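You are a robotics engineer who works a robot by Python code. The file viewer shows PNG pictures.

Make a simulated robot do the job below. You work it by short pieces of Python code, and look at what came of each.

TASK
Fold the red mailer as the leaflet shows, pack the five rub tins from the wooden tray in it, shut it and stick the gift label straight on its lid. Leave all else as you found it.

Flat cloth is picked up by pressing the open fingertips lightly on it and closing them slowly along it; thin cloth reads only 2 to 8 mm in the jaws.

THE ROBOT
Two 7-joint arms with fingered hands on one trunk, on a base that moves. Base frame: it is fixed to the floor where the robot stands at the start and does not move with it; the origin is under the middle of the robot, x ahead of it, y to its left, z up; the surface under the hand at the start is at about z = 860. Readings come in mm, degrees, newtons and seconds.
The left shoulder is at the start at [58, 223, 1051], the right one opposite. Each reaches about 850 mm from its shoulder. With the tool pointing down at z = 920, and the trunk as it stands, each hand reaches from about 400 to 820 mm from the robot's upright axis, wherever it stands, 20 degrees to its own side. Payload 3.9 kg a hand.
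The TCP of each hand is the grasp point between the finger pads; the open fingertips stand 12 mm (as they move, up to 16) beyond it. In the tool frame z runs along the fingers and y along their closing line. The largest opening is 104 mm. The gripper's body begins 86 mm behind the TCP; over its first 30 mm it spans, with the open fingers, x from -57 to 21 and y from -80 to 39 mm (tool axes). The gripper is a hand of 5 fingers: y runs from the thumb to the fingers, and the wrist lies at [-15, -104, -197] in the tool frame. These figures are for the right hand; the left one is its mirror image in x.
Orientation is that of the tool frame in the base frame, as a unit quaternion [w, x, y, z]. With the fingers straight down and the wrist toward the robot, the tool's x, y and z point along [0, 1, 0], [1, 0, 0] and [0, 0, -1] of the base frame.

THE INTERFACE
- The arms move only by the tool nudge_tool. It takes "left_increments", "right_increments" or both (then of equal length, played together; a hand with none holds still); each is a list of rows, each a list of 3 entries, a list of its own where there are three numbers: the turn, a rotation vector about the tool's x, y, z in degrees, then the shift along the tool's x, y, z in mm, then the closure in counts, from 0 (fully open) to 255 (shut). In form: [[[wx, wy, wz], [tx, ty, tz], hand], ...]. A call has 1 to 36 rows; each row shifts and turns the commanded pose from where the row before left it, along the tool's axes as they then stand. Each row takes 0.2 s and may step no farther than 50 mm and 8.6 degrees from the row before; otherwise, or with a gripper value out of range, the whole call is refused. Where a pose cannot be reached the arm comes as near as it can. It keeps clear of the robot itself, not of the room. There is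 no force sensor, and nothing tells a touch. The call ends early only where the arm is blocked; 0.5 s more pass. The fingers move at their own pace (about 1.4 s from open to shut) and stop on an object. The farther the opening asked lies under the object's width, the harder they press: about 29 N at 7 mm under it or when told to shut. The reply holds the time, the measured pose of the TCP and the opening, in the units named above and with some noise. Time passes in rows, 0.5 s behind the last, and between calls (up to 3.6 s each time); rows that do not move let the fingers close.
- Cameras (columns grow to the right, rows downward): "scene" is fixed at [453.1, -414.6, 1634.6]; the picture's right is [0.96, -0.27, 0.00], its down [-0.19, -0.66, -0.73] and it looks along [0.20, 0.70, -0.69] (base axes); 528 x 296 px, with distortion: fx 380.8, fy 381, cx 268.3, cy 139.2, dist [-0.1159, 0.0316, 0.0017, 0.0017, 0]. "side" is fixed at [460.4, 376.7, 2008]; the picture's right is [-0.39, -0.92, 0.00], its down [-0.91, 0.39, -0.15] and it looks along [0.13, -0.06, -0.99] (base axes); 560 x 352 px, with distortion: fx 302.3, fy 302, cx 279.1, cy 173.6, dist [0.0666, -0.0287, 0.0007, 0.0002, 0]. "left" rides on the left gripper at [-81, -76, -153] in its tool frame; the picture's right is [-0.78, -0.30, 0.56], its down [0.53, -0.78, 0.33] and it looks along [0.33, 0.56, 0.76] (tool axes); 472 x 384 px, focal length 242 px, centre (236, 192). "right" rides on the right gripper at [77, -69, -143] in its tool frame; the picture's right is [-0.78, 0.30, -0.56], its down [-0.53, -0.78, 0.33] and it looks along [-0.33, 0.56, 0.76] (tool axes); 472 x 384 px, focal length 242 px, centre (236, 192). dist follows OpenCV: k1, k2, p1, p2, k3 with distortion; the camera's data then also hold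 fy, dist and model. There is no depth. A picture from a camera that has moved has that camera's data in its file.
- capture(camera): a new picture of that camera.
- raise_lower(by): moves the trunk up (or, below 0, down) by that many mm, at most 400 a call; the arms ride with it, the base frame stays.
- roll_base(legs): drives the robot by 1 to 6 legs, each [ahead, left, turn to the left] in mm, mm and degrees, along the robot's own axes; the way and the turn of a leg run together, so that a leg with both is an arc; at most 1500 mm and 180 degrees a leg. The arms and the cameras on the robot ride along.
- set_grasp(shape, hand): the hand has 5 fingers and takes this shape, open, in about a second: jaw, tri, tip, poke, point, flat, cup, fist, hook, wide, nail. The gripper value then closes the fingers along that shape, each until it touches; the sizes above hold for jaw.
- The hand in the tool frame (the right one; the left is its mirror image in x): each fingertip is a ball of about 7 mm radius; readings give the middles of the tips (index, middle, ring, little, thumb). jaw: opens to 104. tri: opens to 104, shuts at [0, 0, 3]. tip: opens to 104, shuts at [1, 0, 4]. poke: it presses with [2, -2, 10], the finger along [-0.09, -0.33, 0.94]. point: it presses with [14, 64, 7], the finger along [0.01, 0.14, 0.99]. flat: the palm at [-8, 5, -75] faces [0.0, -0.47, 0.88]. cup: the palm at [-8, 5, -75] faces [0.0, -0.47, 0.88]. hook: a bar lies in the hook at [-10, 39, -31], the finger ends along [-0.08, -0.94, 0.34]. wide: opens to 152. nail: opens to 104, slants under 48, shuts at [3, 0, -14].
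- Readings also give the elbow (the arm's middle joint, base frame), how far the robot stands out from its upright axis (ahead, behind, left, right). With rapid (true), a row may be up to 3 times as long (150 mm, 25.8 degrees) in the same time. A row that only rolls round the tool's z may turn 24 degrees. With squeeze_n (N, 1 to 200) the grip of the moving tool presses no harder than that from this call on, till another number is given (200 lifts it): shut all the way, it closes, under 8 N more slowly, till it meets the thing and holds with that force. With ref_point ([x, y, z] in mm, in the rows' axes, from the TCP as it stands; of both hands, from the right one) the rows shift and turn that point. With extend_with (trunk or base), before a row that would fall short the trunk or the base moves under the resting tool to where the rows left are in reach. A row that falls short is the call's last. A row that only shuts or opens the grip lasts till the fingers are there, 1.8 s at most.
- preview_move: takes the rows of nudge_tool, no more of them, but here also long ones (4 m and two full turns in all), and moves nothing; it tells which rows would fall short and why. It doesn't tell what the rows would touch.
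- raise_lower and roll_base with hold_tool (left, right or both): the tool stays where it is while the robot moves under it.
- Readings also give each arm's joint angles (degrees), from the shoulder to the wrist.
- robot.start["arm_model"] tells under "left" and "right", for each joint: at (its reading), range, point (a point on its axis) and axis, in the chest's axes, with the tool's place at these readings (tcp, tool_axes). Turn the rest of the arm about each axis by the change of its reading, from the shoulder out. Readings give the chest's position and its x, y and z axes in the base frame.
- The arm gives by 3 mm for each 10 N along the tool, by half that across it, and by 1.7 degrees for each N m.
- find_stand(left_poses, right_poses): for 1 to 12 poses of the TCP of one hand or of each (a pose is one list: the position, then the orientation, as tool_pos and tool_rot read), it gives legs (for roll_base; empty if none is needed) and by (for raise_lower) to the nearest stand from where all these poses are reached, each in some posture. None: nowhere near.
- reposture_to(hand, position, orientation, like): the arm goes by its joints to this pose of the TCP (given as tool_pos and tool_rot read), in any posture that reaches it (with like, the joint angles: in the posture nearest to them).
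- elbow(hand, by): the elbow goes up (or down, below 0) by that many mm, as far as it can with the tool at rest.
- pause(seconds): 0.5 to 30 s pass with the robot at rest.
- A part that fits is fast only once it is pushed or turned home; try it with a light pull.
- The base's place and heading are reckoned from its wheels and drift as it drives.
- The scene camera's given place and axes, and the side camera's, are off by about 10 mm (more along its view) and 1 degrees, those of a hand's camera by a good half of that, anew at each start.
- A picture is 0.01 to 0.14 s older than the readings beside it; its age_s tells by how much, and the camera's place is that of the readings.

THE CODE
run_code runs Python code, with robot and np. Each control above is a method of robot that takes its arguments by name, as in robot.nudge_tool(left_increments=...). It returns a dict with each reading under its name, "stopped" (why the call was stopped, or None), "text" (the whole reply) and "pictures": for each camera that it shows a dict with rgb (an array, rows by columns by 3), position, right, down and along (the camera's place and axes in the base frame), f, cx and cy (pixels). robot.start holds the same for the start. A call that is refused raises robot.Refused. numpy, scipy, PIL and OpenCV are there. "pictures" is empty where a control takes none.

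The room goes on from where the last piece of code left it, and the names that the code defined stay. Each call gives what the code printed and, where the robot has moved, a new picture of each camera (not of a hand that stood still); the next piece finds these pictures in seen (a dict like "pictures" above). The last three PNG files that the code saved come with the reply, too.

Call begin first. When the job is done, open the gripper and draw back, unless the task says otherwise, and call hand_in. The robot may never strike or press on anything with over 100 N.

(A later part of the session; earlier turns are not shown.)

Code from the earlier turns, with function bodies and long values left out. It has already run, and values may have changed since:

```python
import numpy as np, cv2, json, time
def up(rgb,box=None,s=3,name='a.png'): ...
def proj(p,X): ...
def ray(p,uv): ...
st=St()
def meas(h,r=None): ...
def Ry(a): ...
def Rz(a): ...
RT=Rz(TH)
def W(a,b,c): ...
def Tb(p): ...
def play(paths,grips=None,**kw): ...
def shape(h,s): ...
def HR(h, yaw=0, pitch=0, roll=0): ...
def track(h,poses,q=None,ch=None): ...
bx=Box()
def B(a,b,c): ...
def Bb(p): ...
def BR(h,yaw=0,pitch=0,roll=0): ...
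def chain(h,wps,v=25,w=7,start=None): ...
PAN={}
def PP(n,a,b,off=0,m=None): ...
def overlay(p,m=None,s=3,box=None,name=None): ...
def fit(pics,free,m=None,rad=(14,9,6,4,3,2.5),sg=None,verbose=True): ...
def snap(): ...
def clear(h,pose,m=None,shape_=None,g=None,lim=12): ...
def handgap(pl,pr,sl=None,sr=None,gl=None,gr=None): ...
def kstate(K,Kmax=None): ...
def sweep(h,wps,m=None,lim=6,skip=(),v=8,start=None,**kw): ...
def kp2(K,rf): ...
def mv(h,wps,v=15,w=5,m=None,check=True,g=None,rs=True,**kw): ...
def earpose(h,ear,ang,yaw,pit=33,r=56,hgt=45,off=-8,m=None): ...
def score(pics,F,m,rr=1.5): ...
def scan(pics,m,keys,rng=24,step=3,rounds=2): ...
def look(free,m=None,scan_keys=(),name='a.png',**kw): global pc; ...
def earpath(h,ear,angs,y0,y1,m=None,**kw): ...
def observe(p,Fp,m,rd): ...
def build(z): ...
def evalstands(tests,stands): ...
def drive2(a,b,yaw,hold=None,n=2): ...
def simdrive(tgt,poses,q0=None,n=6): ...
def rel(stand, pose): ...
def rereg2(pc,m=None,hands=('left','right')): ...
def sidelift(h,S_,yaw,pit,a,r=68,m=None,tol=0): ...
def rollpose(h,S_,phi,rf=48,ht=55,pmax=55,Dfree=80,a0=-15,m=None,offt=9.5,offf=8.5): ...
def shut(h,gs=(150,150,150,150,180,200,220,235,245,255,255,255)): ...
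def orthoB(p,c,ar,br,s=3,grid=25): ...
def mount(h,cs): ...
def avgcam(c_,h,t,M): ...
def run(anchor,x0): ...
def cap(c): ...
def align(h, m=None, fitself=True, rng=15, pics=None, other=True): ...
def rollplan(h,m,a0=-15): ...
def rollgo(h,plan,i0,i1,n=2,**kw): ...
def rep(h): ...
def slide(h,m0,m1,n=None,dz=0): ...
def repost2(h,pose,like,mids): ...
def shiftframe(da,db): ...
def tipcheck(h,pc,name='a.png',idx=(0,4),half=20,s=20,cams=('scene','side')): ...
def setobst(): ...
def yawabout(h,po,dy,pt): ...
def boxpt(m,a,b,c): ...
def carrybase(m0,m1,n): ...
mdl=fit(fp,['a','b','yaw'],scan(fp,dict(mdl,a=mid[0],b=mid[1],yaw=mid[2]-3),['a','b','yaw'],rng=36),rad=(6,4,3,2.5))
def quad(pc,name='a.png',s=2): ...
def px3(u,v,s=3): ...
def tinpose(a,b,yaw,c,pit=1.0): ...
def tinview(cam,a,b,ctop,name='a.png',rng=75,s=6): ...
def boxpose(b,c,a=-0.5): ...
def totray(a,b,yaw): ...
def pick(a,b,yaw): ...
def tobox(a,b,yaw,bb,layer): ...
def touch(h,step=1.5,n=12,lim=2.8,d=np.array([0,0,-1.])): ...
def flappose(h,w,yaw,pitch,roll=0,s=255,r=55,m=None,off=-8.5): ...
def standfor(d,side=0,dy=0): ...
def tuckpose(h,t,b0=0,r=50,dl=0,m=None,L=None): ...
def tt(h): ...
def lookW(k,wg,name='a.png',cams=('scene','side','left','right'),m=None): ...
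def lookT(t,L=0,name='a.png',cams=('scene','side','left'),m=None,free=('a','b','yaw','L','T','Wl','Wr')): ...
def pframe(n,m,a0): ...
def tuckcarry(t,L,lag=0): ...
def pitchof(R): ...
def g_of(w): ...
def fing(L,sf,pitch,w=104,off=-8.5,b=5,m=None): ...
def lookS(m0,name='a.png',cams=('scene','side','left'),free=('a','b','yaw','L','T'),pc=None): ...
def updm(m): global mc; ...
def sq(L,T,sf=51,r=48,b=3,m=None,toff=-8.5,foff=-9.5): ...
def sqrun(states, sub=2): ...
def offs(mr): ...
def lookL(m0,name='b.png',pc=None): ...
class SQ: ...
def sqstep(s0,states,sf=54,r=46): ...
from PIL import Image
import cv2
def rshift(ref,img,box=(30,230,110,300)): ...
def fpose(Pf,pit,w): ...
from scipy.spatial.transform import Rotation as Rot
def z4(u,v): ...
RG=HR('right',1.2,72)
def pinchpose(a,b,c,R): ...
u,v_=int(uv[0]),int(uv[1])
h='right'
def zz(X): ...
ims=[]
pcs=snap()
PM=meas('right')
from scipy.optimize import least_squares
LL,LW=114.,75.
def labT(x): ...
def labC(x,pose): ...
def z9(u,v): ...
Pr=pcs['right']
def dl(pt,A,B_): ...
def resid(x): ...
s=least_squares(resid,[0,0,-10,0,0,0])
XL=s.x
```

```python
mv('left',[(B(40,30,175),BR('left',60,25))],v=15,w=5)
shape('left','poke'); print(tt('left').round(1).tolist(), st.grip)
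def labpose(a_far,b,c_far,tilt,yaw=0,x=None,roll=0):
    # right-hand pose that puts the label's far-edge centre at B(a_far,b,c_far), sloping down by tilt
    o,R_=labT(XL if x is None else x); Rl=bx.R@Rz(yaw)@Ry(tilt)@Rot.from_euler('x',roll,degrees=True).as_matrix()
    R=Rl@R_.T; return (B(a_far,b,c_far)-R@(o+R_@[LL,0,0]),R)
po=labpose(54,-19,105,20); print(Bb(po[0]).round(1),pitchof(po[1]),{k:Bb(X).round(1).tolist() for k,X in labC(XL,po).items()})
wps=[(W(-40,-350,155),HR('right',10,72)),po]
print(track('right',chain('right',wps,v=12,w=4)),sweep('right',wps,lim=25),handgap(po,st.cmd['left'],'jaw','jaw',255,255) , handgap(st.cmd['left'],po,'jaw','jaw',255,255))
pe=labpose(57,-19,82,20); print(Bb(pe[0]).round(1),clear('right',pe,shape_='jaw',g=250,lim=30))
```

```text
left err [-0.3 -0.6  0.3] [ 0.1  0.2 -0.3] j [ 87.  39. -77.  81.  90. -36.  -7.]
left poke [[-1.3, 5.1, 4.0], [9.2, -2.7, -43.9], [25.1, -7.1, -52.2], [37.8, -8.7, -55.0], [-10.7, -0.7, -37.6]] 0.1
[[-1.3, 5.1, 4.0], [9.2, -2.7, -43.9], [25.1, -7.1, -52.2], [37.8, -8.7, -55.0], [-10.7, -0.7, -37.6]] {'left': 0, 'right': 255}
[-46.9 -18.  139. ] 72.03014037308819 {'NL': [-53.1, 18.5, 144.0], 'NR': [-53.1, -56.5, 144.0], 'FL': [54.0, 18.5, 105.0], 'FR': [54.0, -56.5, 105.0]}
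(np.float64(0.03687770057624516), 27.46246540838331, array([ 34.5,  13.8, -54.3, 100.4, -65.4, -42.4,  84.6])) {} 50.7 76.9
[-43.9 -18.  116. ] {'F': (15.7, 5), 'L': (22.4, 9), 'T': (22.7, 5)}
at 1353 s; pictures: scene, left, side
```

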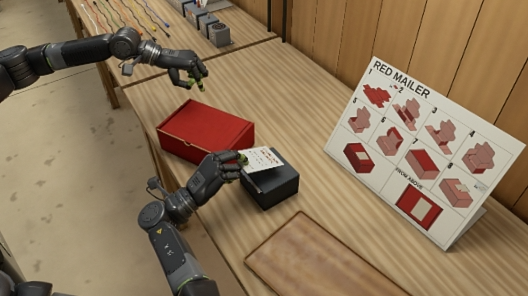

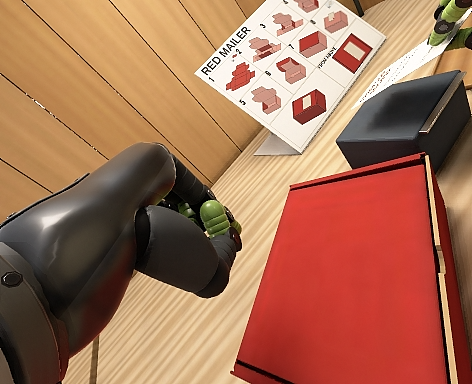

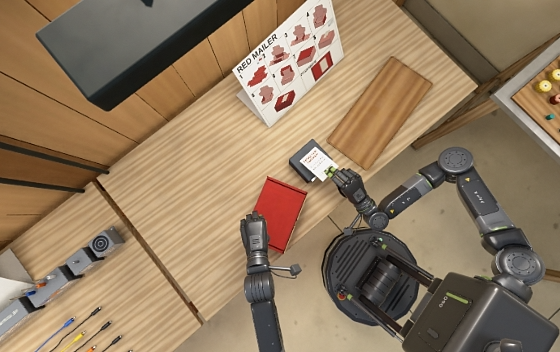

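```python
mv('right',wps,v=12,w=4); robot.pause(seconds=.7); print(tt('right').round(1).tolist())
pcs=snap(); PM=meas('right')
mr=fit([pcs['right']],['a','b','yaw'],scan([pcs['right']],dict(mdl),['a','b'],rng=20),rad=(6,4,3,2.5))
ml=fit([pcs['left']],['a','b','yaw'],scan([pcs['left']],dict(mdl),['a','b'],rng=20),rad=(6,4,3,2.5))
overlay(pcs['right'],mr,s=3,box=(0,100,400,384),name='z.png'); overlay(pcs['left'],ml,s=4,box=(220,100,472,384),name='b.png')
```

```text
right err [-1.3  0.9 -0.8] [-0.3  0.1 -0.2] j [ 67.  23. -95. 101. -50. -73. 106.]
[[8.3, 6.7, 2.8], [-9.0, 5.5, 2.4], [-24.9, -4.0, -65.9], [-37.1, -5.9, -70.6], [0.5, -4.8, 2.1]]
fit {'a': 8.5, 'b': -140.7, 'yaw': 28.5} n [211] med 0.52
fit {'a': -14.8, 'b': -145.1, 'yaw': 27.0} n [197] med 0.44
at 1358 s; pictures: scene, right, side, z.png, b.png
```

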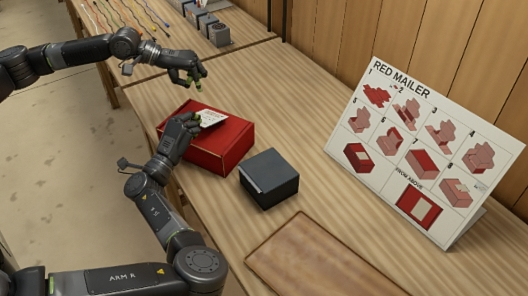

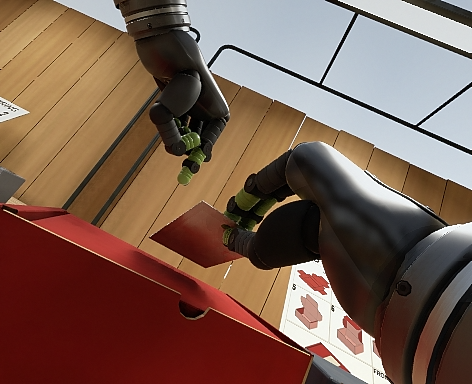

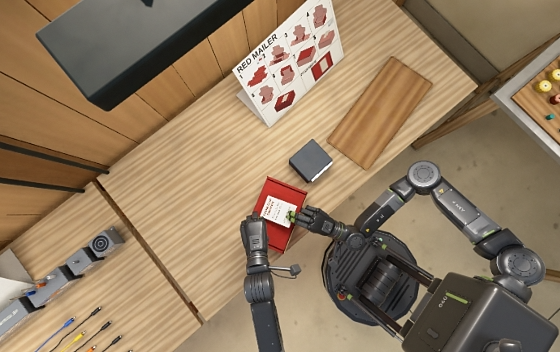

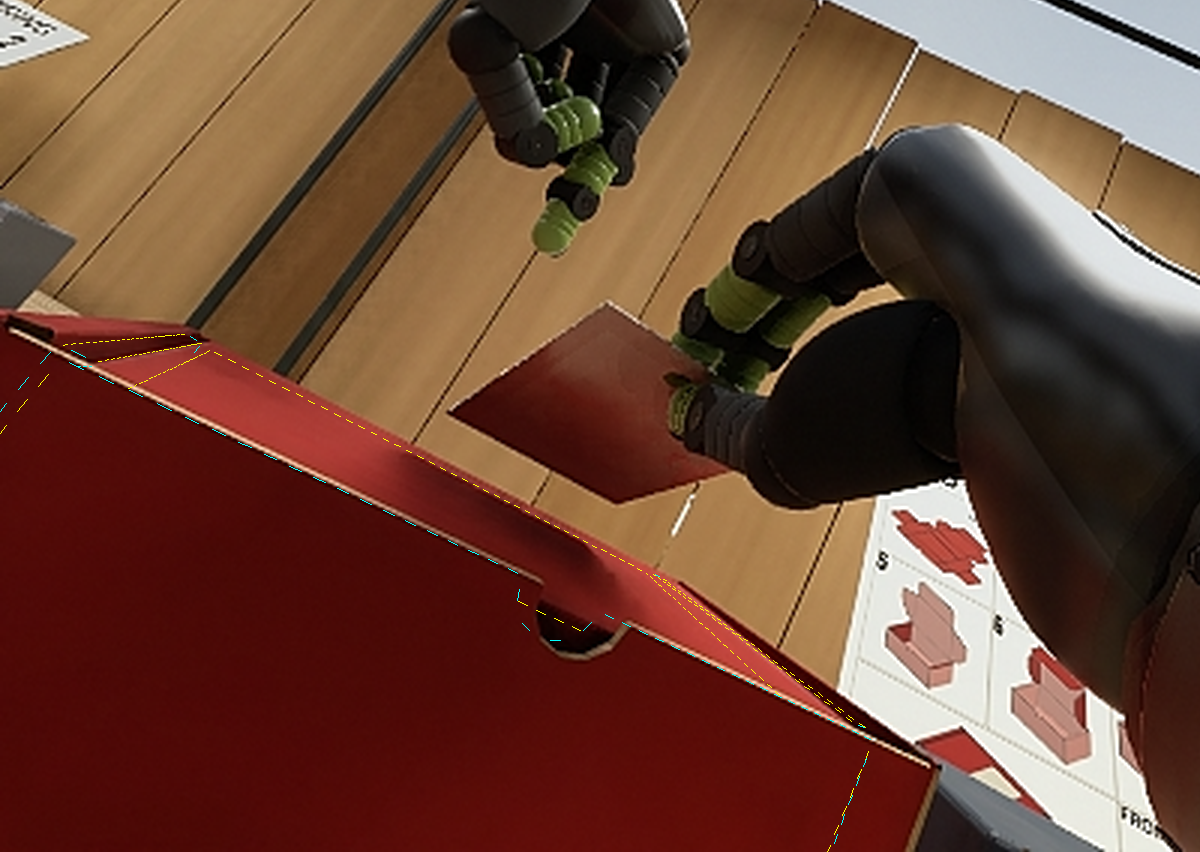

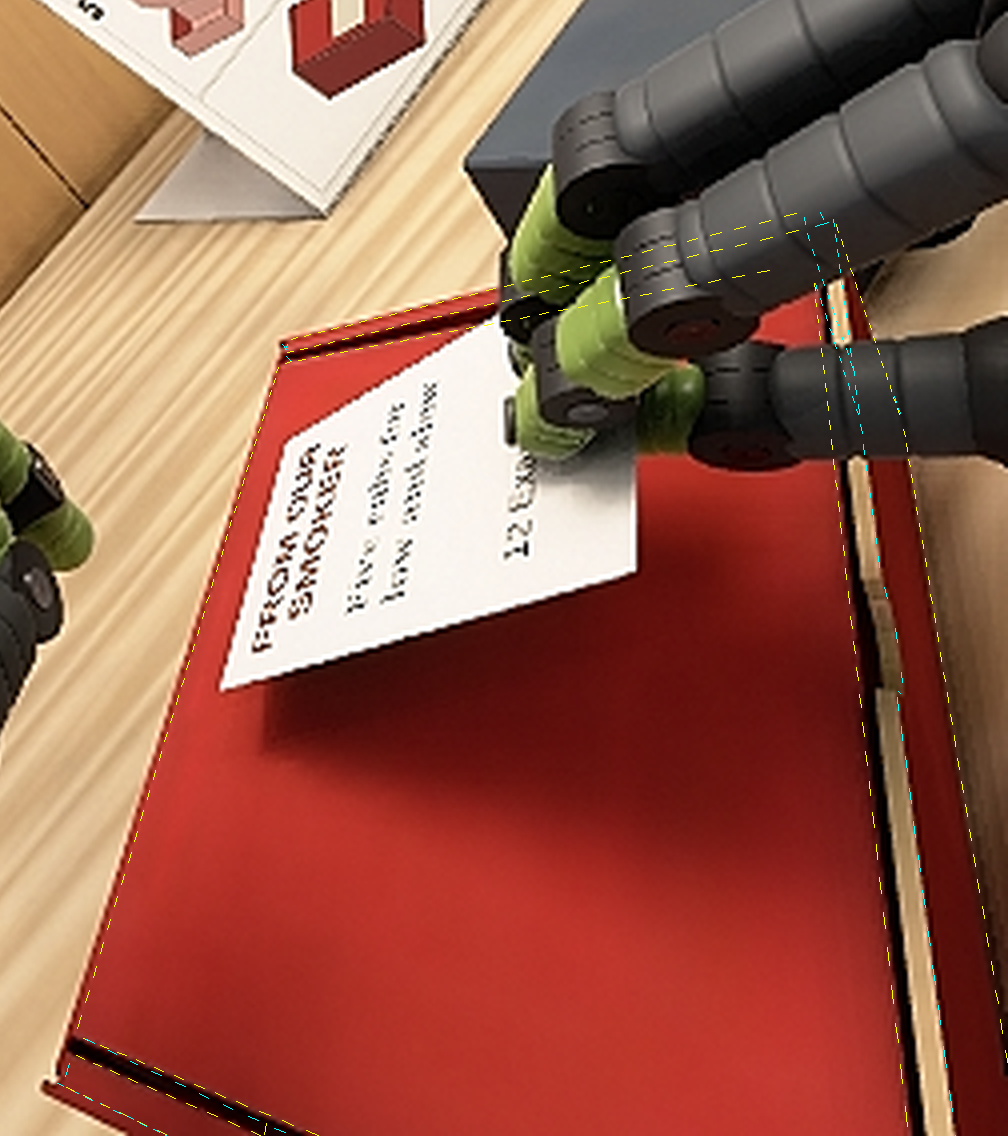

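```python
mr=fit([pcs['right']],['a','b','c','yaw'],dict(mdl,a=-9,b=-149,yaw=27.5),rad=(8,6,4,3,2.5))
ml=fit([pcs['left']],['a','b','c','yaw','K'],dict(ml),rad=(4,3,2.5))
overlay(pcs['right'],mr,s=3,box=(0,160,400,384),name='z.png'); overlay(pcs['left'],ml,s=4,box=(220,100,472,384),name='b.png')
print(PAN.keys() if isinstance(PAN,dict) else PAN); print(PAN['F'])
```

```text
fit {'a': -11.2, 'b': -155.9, 'c': 3.2, 'yaw': 27.9} n [229] med 0.51
fit {'a': -15.2, 'b': -144.7, 'c': 2.5, 'yaw': 26.9, 'K': 92.3} n [197] med 0.49
dict_keys(['base', 'F', 'K', 'L', 'T', 'Fel', 'Kel', 'Sl', 'Rl', 'Il', 'Wl', 'Fer', 'Ker', 'Sr', 'Rr', 'Ir', 'Wr'])
{'par': 'base', 'poly': array([[ -75. , -107. ,    0. ],
       [ -75. ,  107. ,    0. ],
       [-155.8,  107. ,    0. ],
       [-155.8,   11. ,    0. ],
       [-148. ,    8. ,    0. ],
       [-145. ,    0. ,    0. ],
       [-148. ,   -8. ,    0. ],
       [-155.8,  -11. ,    0. ],
       [-155.8, -107. ,    0. ]]), 'hp': array([-75.,   0.,   0.]), 'ax': array([0., 1., 0.])}
at 1358 s; pictures: z.png, b.png
```

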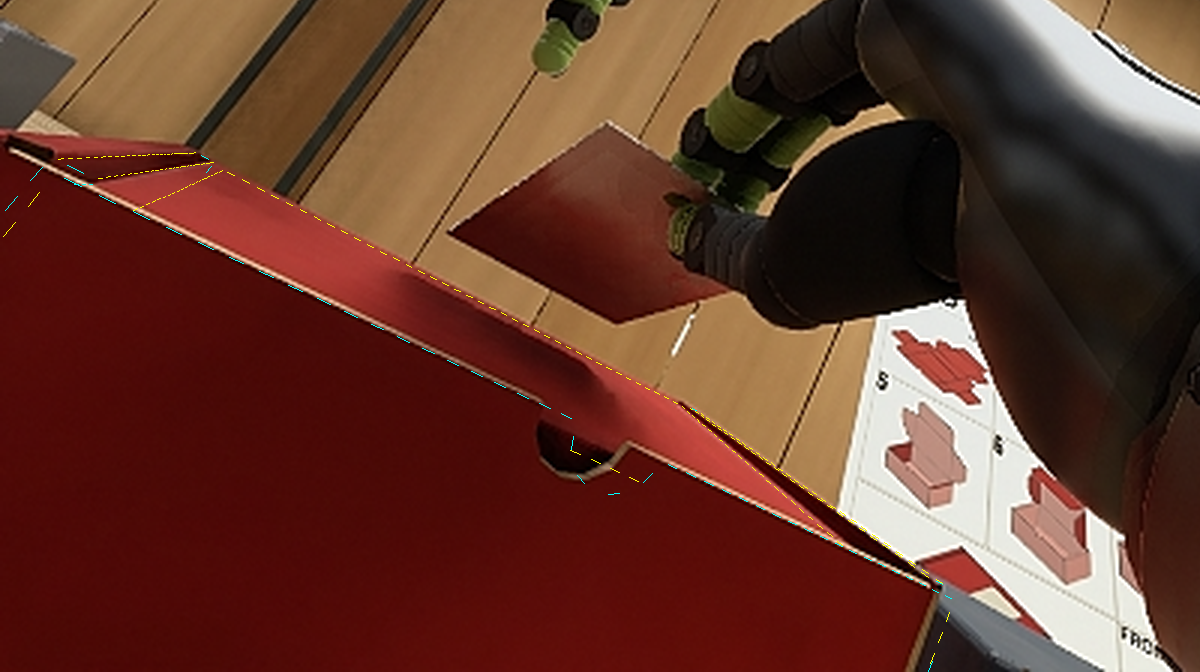

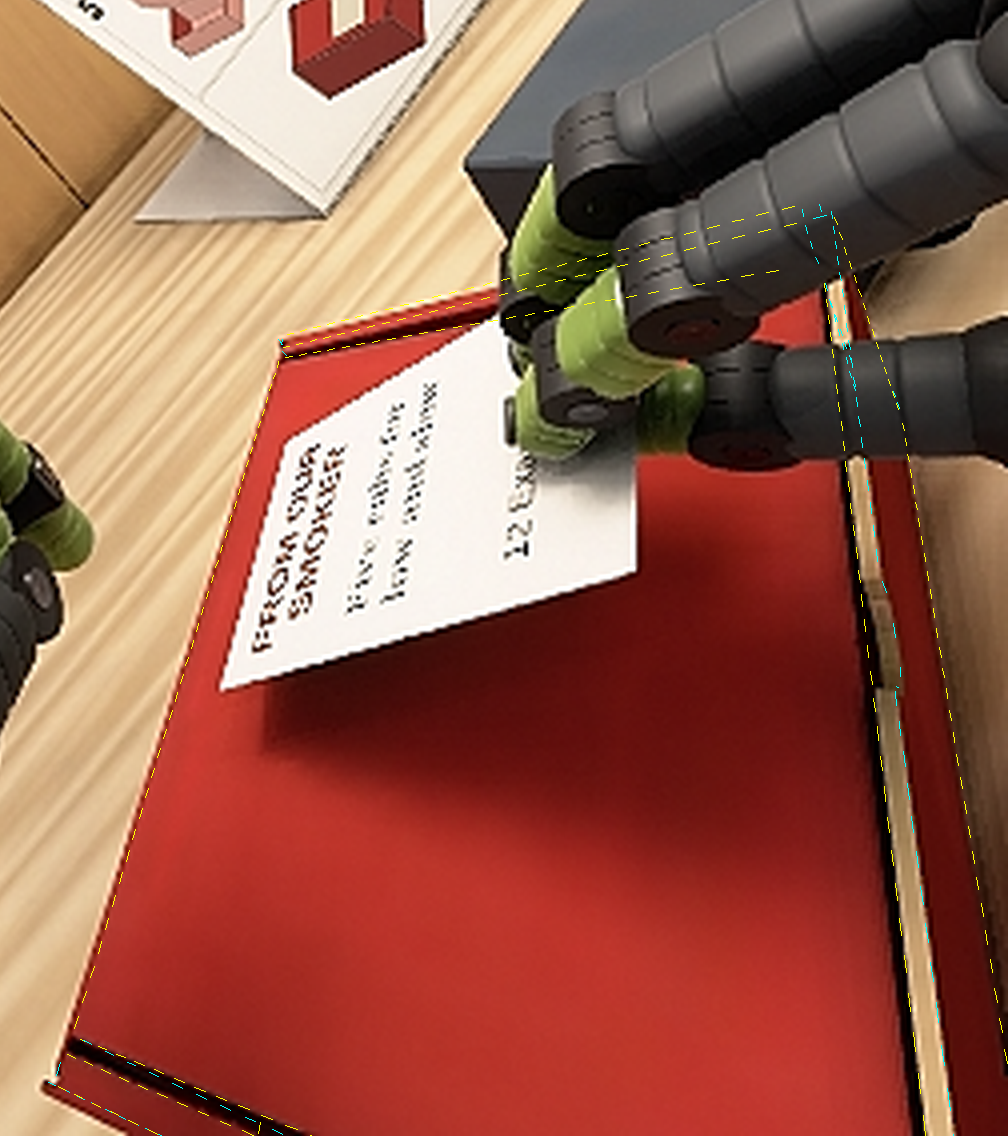

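```python
def zz3(u,v,x0=0,y0=160,s=3): return np.array([x0+(u+.5)/s-.5,y0+(v+.5)/s-.5])
def boxT(m): return W(m['a'],m['b'],m['c']),RT@Rz(m['yaw'])
def inbox(m,X): o,R=boxT(m); return (X-o)@R
def frombox(m,q): o,R=boxT(m); return o+R@np.array(q,float)
mz=dict(mdl,pit=0,rol=0)
print('check',inbox(mz,B(10,20,30)),[inbox(mz,PP('F',-155.8,b,-1.5,mz)).round(1).tolist() for b in (107,11)],inbox(mz,PP('L',156,99,-1.5,mz)).round(1),inbox(mz,PP('L',301,99,-1.5,mz)).round(1))
Fq=[inbox(mz,PP('F',-155.8,b,-1.5,mz)) for b in (107,-107,11,-11)]
obsR=[(Fq[0],(8,150)),(Fq[1],(935,590)),(Fq[2],(539,403)),(Fq[3],(629,446)),((75.5,103,81),(196,152)),((75.5,-103,81),(680,403))]
def pnp(P,obs,m0,conv):
    f=lambda x: np.concatenate([proj(P,frombox(dict(m0,a=x[0],b=x[1],c=x[2],yaw=x[3]),q))-conv(*uv) for q,uv in obs])
    s=least_squares(f,[m0['a'],m0['b'],m0['c'],m0['yaw']]); print(s.x.round(1),s.fun.round(1)); return dict(m0,a=s.x[0],b=s.x[1],c=s.x[2],yaw=s.x[3])
mr=pnp(pcs['right'],obsR,mz,zz3)
print({k:inbox(mr,X).round(1).tolist() for k,X in labC(XL,PM).items()})
def tribox(obs):
    A=np.zeros((3,3)); b=np.zeros(3); L=[]
    for P,m,uv in obs:
        c,v=ray(P,uv); o,R=boxT(m); c=(c-o)@R; v=np.squeeze(v)@R; v/=np.linalg.norm(v); M=np.eye(3)-np.outer(v,v); A+=M; b+=M@c; L.append((M,c))
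    X=np.linalg.solve(A,b); return X.round(1),[round(float(np.linalg.norm(M@(X-c))),1) for M,c in L]
zl=lambda u,v: zz3(u,v,220,100,4)
for k,r_,l_ in [('NL',(609,122),(638,571)),('FL',(447,232),(219,691)),('FR',(617,324),(286,442))]:
    print(k,tribox([(pcs['right'],mr,zz3(*r_)),(pcs['left'],ml,zl(*l_))]))
```

```text
check [10.  20.  32.5] [[-78.7, 107.0, 82.7], [-78.7, 11.0, 82.7]] [73.5 99.  84.5] [-71.3  99.   77.9]
[ -11.5 -148.8    3.3   26.9] [-0.4 -1.1  0.2  0.1  0.8 -0.3  0.6 -0.4  0.5  3.2 -2.9  0.6]
{'NL': [-58.2, 22.3, 141.7], 'NR': [-58.2, -52.7, 142.0], 'FL': [48.7, 22.2, 102.3], 'FR': [48.7, -52.8, 102.5]}
NL (array([-58.7,  23.5, 140.9]), [0.8, 0.8])
FL (array([44. , 25.3, 99.7]), [0.9, 0.9])
FR (array([ 44.8, -48.1,  99.8]), [0.7, 0.7])
at 1358 s; pictures: none, as the robot has not moved
```

```python
Rb=RT@Rz(27.0)
p,R=st.cmd['right']; po=(p+Rb@np.array([10,-6,-13.]),R)
mv('right',[po],v=5,w=3,rs=False); robot.pause(seconds=.7)
pcs=snap(); PM=meas('right')
ml=fit([pcs['left']],['a','b','c','yaw','K'],dict(ml),rad=(4,3,2.5))
up(pcs['right']['rgb'],(0,160,400,384),3,'z.png'); overlay(pcs['left'],ml,s=4,box=(220,100,472,384),name='b.png')
```

```text
right err [ 0.3  1.1 -0.2] [-0.3  0.1 -0.1] j [ 67.  22. -96.  98. -51. -72. 109.]
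fit {'a': -15.2, 'b': -144.7, 'c': 2.2, 'yaw': 27.0, 'K': 92.2} n [195] med 0.43
at 1360 s; pictures: scene, right, side, z.png, b.png
```

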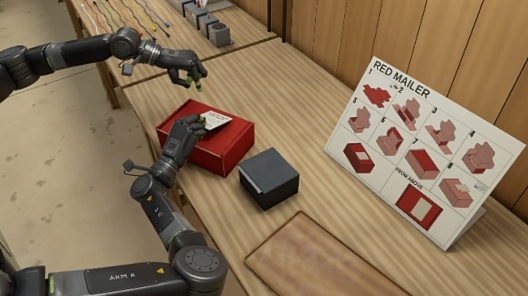

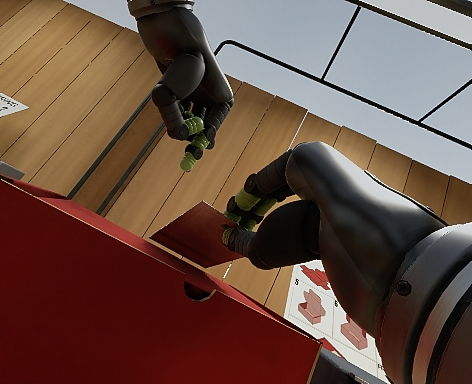

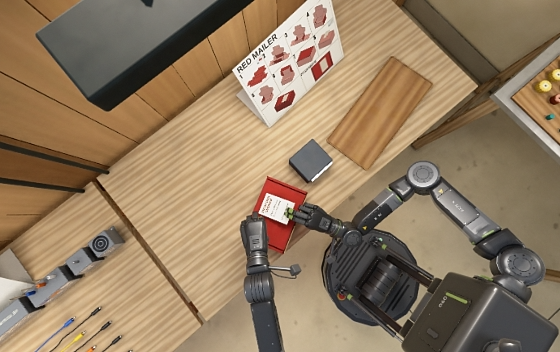

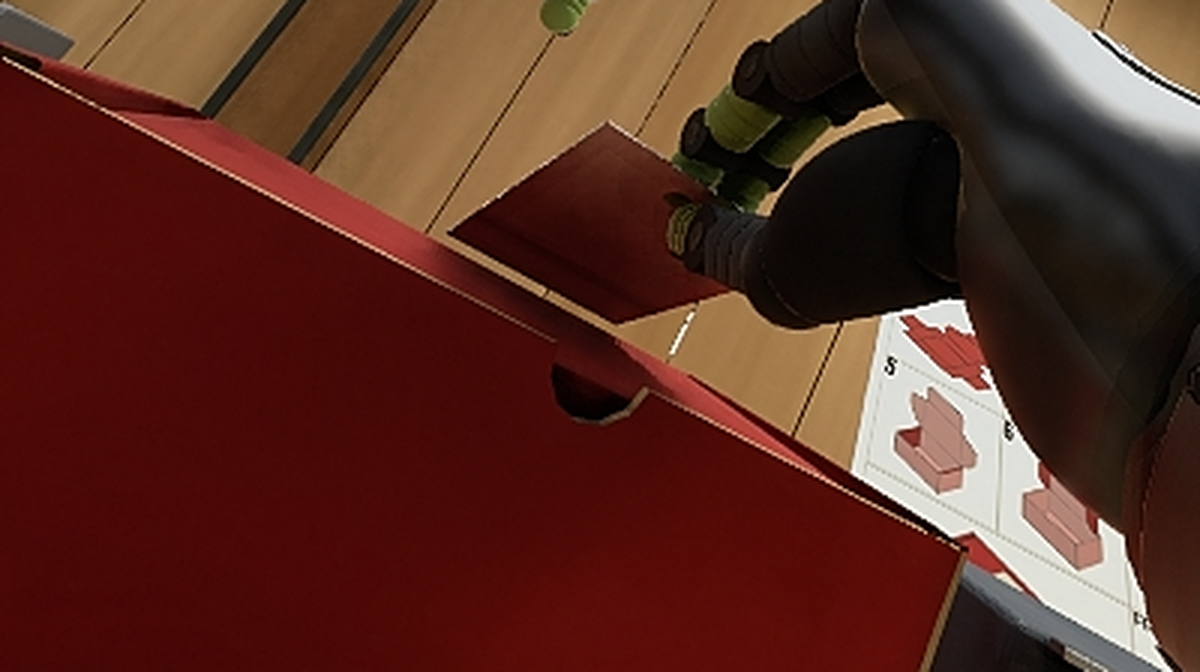

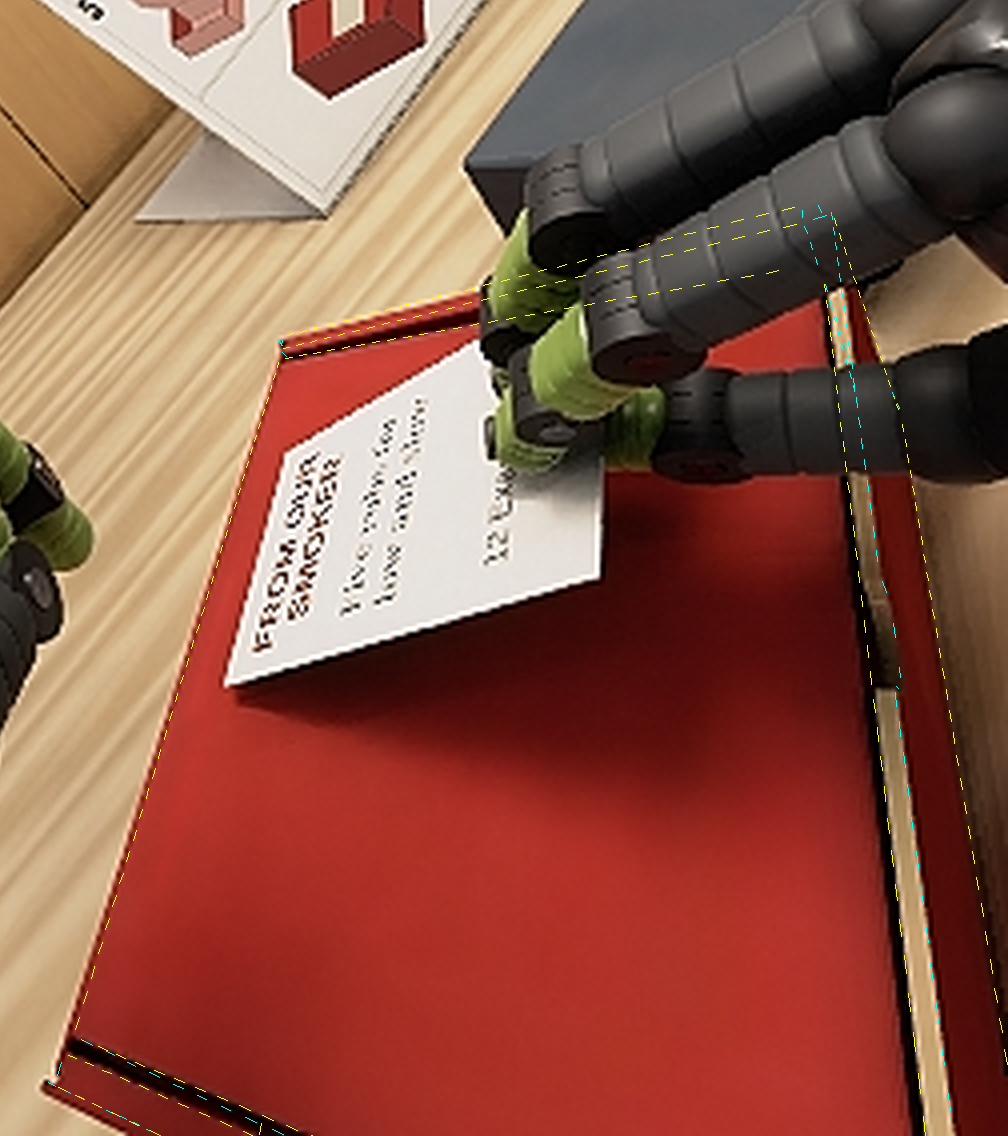

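```python
def onbox(P,m,uv,c):
    cc,v=ray(P,uv); o,R=boxT(m); cc=(cc-o)@R; v=np.squeeze(v)@R; return (cc+v*(c-cc[2])/v[2]).round(1)
PLc=pcs['left']
for k,uv,c in [('FL',(224,687),87.7),('FR',(285,454),87.7),('hingeL',(64,1048),84),('hingeR',(275,362),84),('wallL',(43,1085),83.5),('wallR',(281,342),83.5),('notchL',(897,690),82.7),('notchR',(880,578),82.7),('Fouter',(955,1130),82.7),('Fouter2',(845,290),82.7)]:
    print(k,onbox(PLc,ml,zl(*uv),c))
def orthobox(P,m,c,s=4,name=None,ar=(-90,90),br=(-120,120)):
    aa=np.arange(ar[1],ar[0],-1/s); bb=np.arange(br[1],br[0],-1/s); A,Bq=np.meshgrid(aa,bb,indexing='ij')
    cc=c(A) if callable(c) else np.full_like(A,c); o,R=boxT(m); X=np.stack([A,Bq,cc],-1)@R.T+o
    uv=np.nan_to_num(proj(P,X.reshape(-1,3))).reshape(*A.shape,2).astype(np.float32); im=cv2.remap(np.asarray(P['rgb']),uv[...,0],uv[...,1],cv2.INTER_CUBIC)
    if name: Image.fromarray(im).save(name)
    return im
im=orthobox(PLc,ml,87.5,name='z.png')
```

```text
FL [53.2 19.3 87.7]
FR [ 54.5 -53.7  87.7]
hingeL [ 72.3 102.5  84. ]
hingeR [ 72.3 -97.5  84. ]
wallL [ 75.5 110.2  83.5]
wallR [  72.8 -107.1   83.5]
notchL [-77.5  12.   82.7]
notchR [-77.2  -9.   82.7]
Fouter [-77.4  72.4  82.7]
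Fouter2 [-77.8 -80.1  82.7]
at 1360 s; pictures: z.png
```

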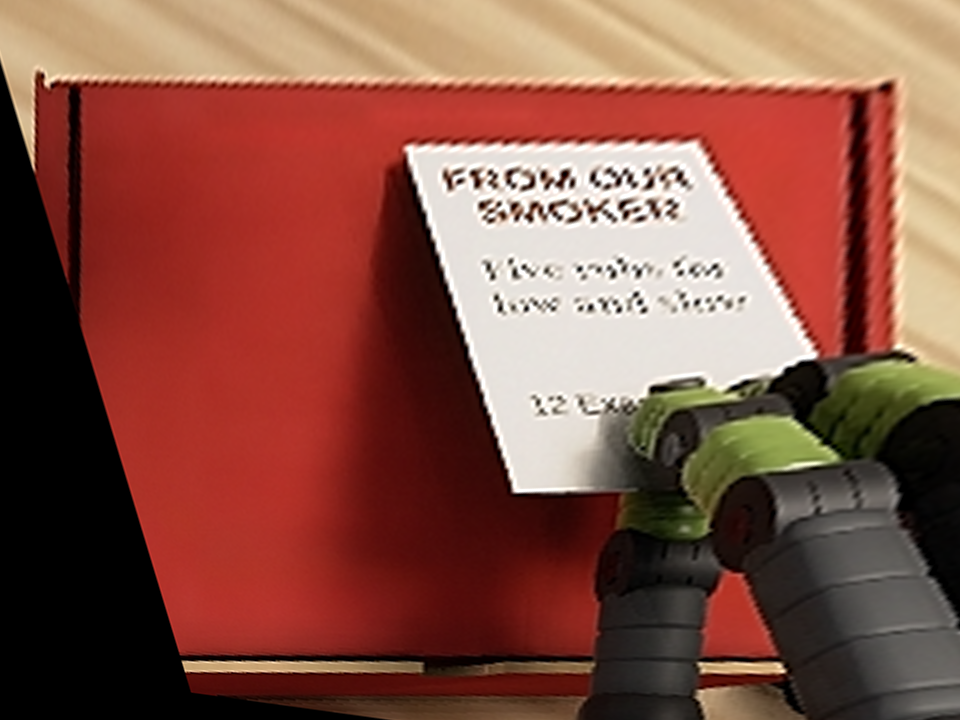

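```python
p,R=st.cmd['right']; C=labC(XL,(p,R)); fc=(C['FL']+C['FR'])/2
Q=Rz(-0.7); p1=fc+Q@(p-fc)+Rb@[1.6,0,0]; R1=Q@R
path=[(p1,R1),(p1+[0,0,-2],R1),(p1+[0,0,-4],R1)]
for th in (18,16,14,12.5,11):
    t0,t1=np.radians(20),np.radians(th)
    path.append((p1+[0,0,-4]+Rb@np.array([-103.5*(np.cos(t1)-np.cos(t0)),0,103.5*(np.sin(t1)-np.sin(t0))]),R1))
play({'right':path}); robot.pause(seconds=.7); rep('right'); print(tt('right').round(1).tolist())
st.coff['left']=np.zeros(3)
pcs=snap(); PM=meas('right')
ml=fit([pcs['left']],['a','b','c','yaw','K'],dict(ml,a=ml['a']+9.2,b=ml['b']-2.6),rad=(4,3,2.5))
up(pcs['right']['rgb'],(80,150,330,320),4,'b.png'); im=orthobox(pcs['left'],ml,84,name='z.png')
```

```text
right err [ 0.8 -0.8 -0.1] w 0.0 tips [[-33.8, -14.3, 111.6], [-34.2, -31.3, 110.2], [-37.2, -22.1, 100.5]]
[[9.3, 6.7, 2.8], [-7.6, 5.1, 3.5], [-24.9, -4.0, -65.9], [-37.1, -5.9, -70.6], [1.6, -5.0, 3.3]]
fit {'a': -6.0, 'b': -147.3, 'c': 2.1, 'yaw': 27.0, 'K': 92.2} n [186] med 0.5
at 1363 s; pictures: scene, right, side, b.png, z.png
```

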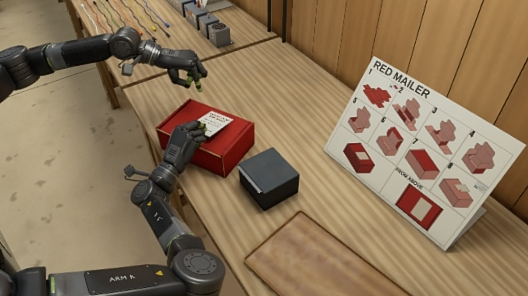

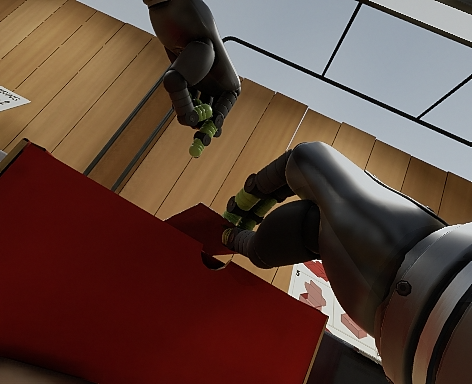

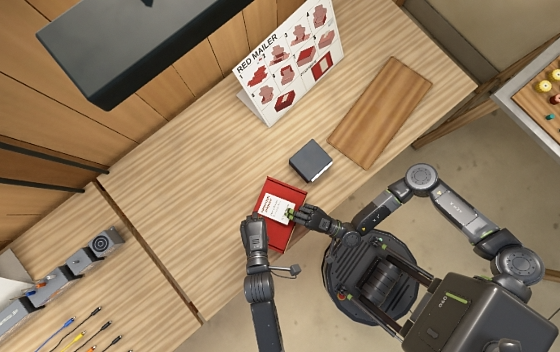

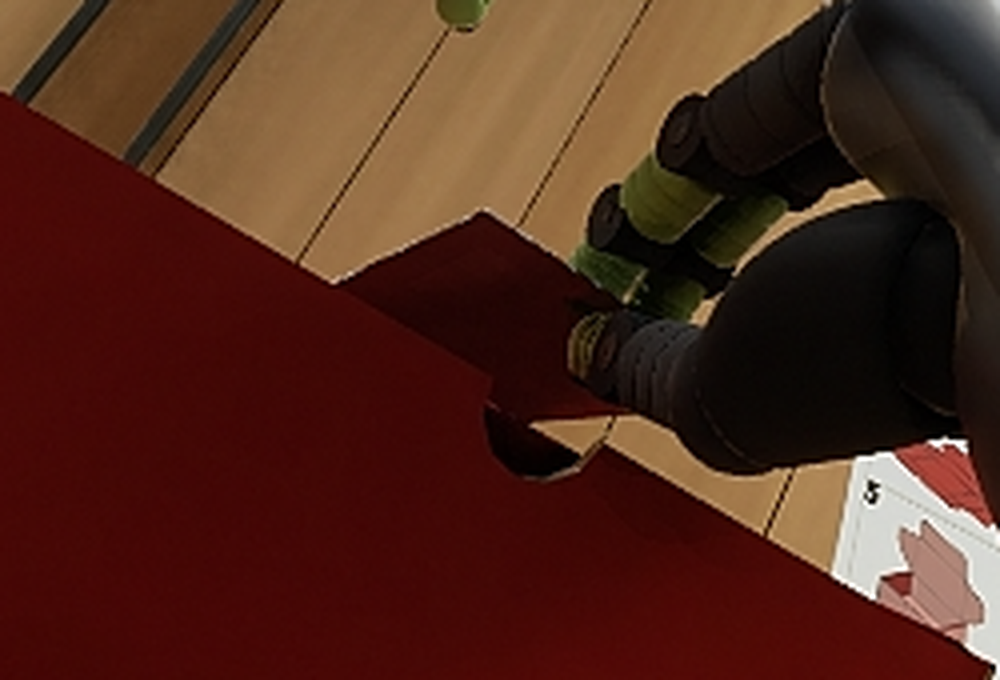

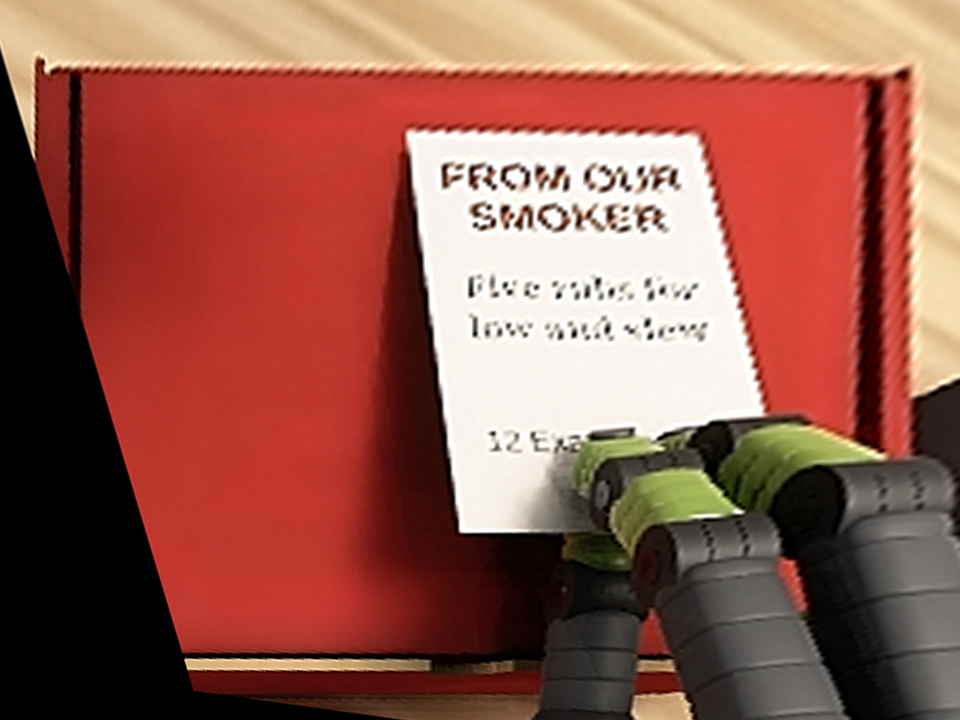

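```python
p,R=st.cmd['right']; play({'right':[(p+Rb@[-1.5,0,0],R)]})
TIP=np.array([-1.3,5.1,4.])
def pk(a,b,c,yaw=60,pit=20,m=None):
    R=BR('left',yaw,pit); return (frombox(m or ml,(a,b,c))-R@TIP,R)
for yaw in (60,70,80):
    wps=[pk(47,-18,140,yaw),pk(47,-18,93,yaw)]
    print(yaw,track('left',chain('left',wps,v=10,w=4)),[handgap(w_,st.cmd['right'],'jaw','jaw',255,255) for w_ in wps], Bb(wps[1][0]+wps[1][1]@np.array([-81,-76,-153.])).round())
```

```text
Traceback (most recent call last):
  File "code276", line 7, in <module>
    print(yaw,track('left',chain('left',wps,v=10,w=4)),[handgap(w_,st.cmd['right'],'jaw','jaw',255,255) for w_ in wps], Bb(wps[1][0]+wps[1][1]@np.array([-81,-76,-153.])).round())
                           ~~~~~^^^^^^^^^^^^^^^^^^^^^
  File "code19", line 15, in chain
    for p,R in wps: out+=path(h,p,R,v,w,cur); cur=(p,R)
                         ~~~~^^^^^^^^^^^^^^^
TypeError: 'list' object is not callable
at 1364 s; pictures: scene, side
```

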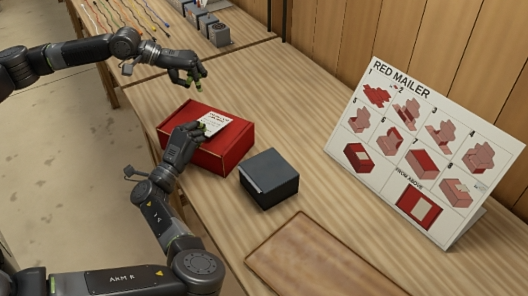

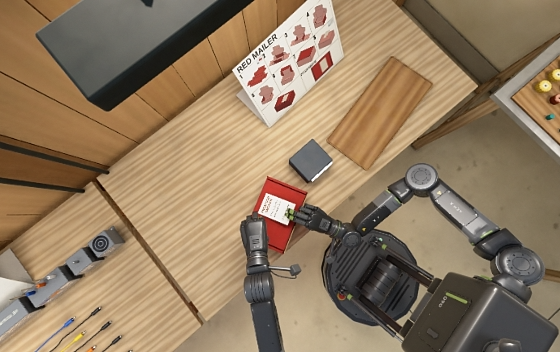

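```python
def path(h,p,R,v=25,w=7,cur=None):
    p0,R0_=cur if cur is not None else st.cmd[h]
    p=np.asarray(p,float); rv_=Rot.from_matrix(R@R0_.T).as_rotvec()
    n=max(1,int(np.ceil(np.linalg.norm(p-p0)/v-1e-9)),int(np.ceil(np.degrees(np.linalg.norm(rv_))/w-1e-9)))
    return [(p0+(p-p0)*i/n,Rot.from_rotvec(rv_*i/n).as_matrix()@R0_) for i in range(1,n+1)]
for yaw in (60,70,80):
    wps=[pk(47,-18,140,yaw),pk(47,-18,93,yaw)]
    print(yaw,track('left',chain('left',wps,v=10,w=4)),[handgap(w_,st.cmd['right'],'jaw','jaw',255,255) for w_ in wps], Bb(wps[1][0]+wps[1][1]@np.array([-81,-76,-153.])).round())
```

```text
60 (np.float64(0.012328295806240857), 46.70184335735509, array([ 70.6,  23.7, -57.3,  67.7,  73.5, -46.1, -13.7])) [76.2, 60.1] [-77.  51. 213.]
70 (np.float64(0.013604731639365241), 42.44901875495154, array([ 69.7,  19.4, -49. ,  58.5,  83.1, -54. , -35.1])) [78.4, 69.4] [-62.  73. 213.]
80 (np.float64(0.015332403979308698), 37.22079856301974, array([ 72. ,  14.2, -42.7,  45.7,  89. , -63.6, -53.4])) [78.9, 71.8] [-44.  92. 213.]
at 1364 s; pictures: none, as the robot has not moved
```

```python
mv('left',[pk(47,-18,145,75),pk(47,-18,108,75)],v=10,w=4); robot.pause(seconds=.6)
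pcs=snap()
ml=fit([pcs['left']],['a','b','c','yaw'],dict(ml),rad=(6,4,3,2.5))
overlay(pcs['left'],ml,s=3,box=(150,40,472,384),name='b.png'); up(pcs['right']['rgb'],(80,150,330,320),4,'z.png')
pm,Rm=meas('left'); print(inbox(ml,pm+Rm@tt('left')[0]).round(1))
```

```text
left err [ 0.4  1.3 -0.3] [-0.3  0.1  0.2] j [ 81.  23. -70.  53. 108. -49. -44.]
fit {'a': -7.1, 'b': -148.0, 'c': 2.7, 'yaw': 26.4} n [97] med 0.25
[ 47.5 -11.5 105.6]
at 1367 s; pictures: scene, left, side, b.png, z.png
```

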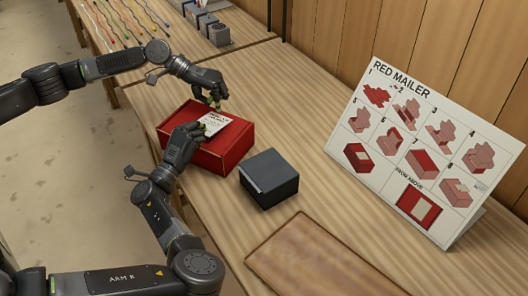

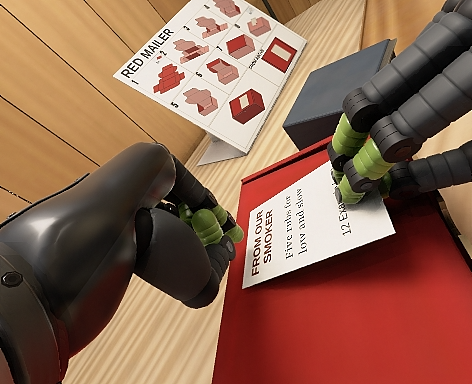

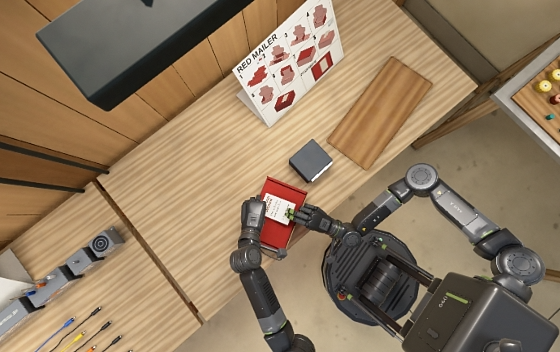

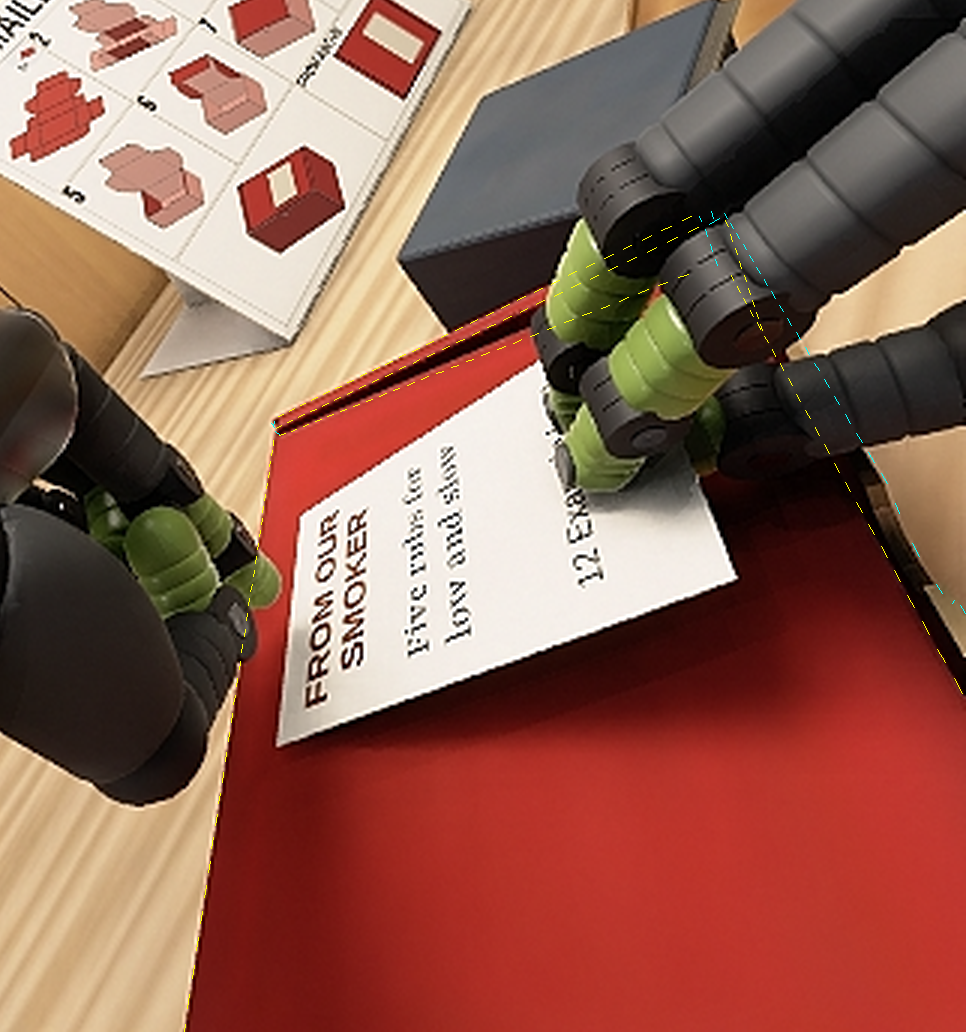

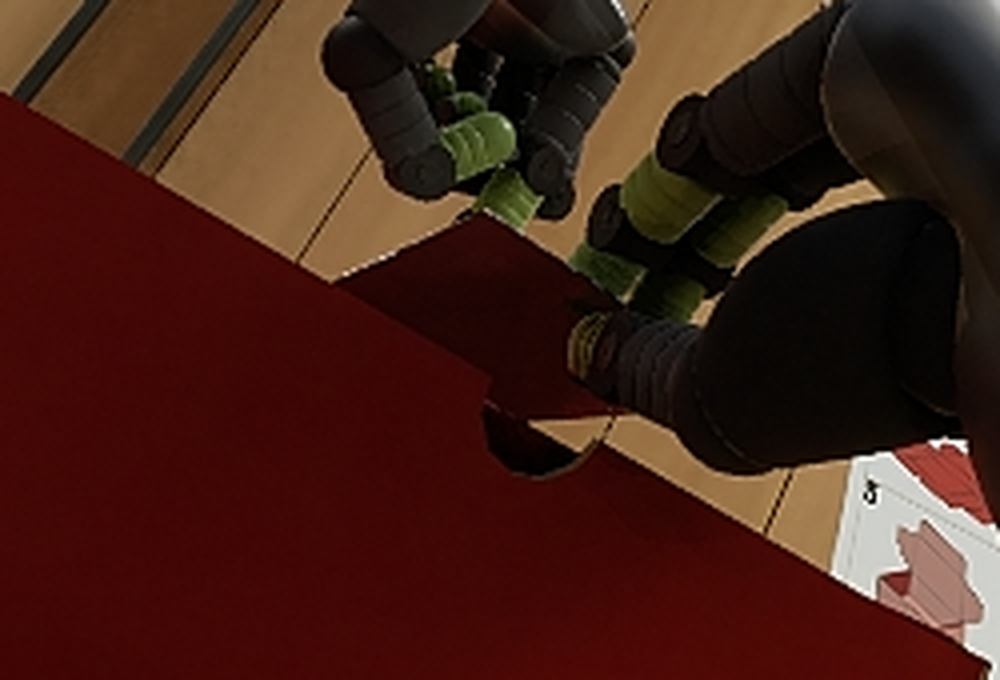

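```python
print(tt('left').round(1).tolist())
for k,uv in [('FL',(275,746)),('FR',(301,516))]: print(k,onbox(pcs['left'],ml,zz3(*uv,150,40,3),84))
p,R=st.cmd['left']
mv('left',[(p+Rb@np.array([-2.5,-6,-8.]),R)],v=4,w=3,rs=False)
touch('left',step=1.2,n=10,lim=2.2)
pm,Rm=meas('left'); print(inbox(ml,pm+Rm@tt('left')[0]).round(1),tt('left')[0])
pcs=snap(); up(pcs['left']['rgb'],(180,120,430,330),4,'b.png')
```

```text
[[-1.9, -0.8, 3.4], [9.4, -2.1, -47.3], [25.3, -7.2, -55.0], [38.0, -9.6, -62.0], [-6.2, -2.9, -41.3]]
FL [54.8 15.5 84. ]
FR [ 54.3 -55.8  84. ]
left err [-0.8  1.1  0.2] [-0.2 -0.   0.4] j [ 80.  22. -70.  54. 108. -48. -44.]
[(102.9, 0.4), (101.7, 0.9), (100.5, -0.1), (99.3, 1.4), (98.1, 0.3), (96.9, 1.4), (95.7, 1.0), (94.5, 1.8), (93.3, 3.6)] rot err [-0.3 -0.1  0.4]
[ 45.3 -18.8  91.4] [-2.  -1.   2.7]
at 1376 s; pictures: scene, left, side, b.png
```

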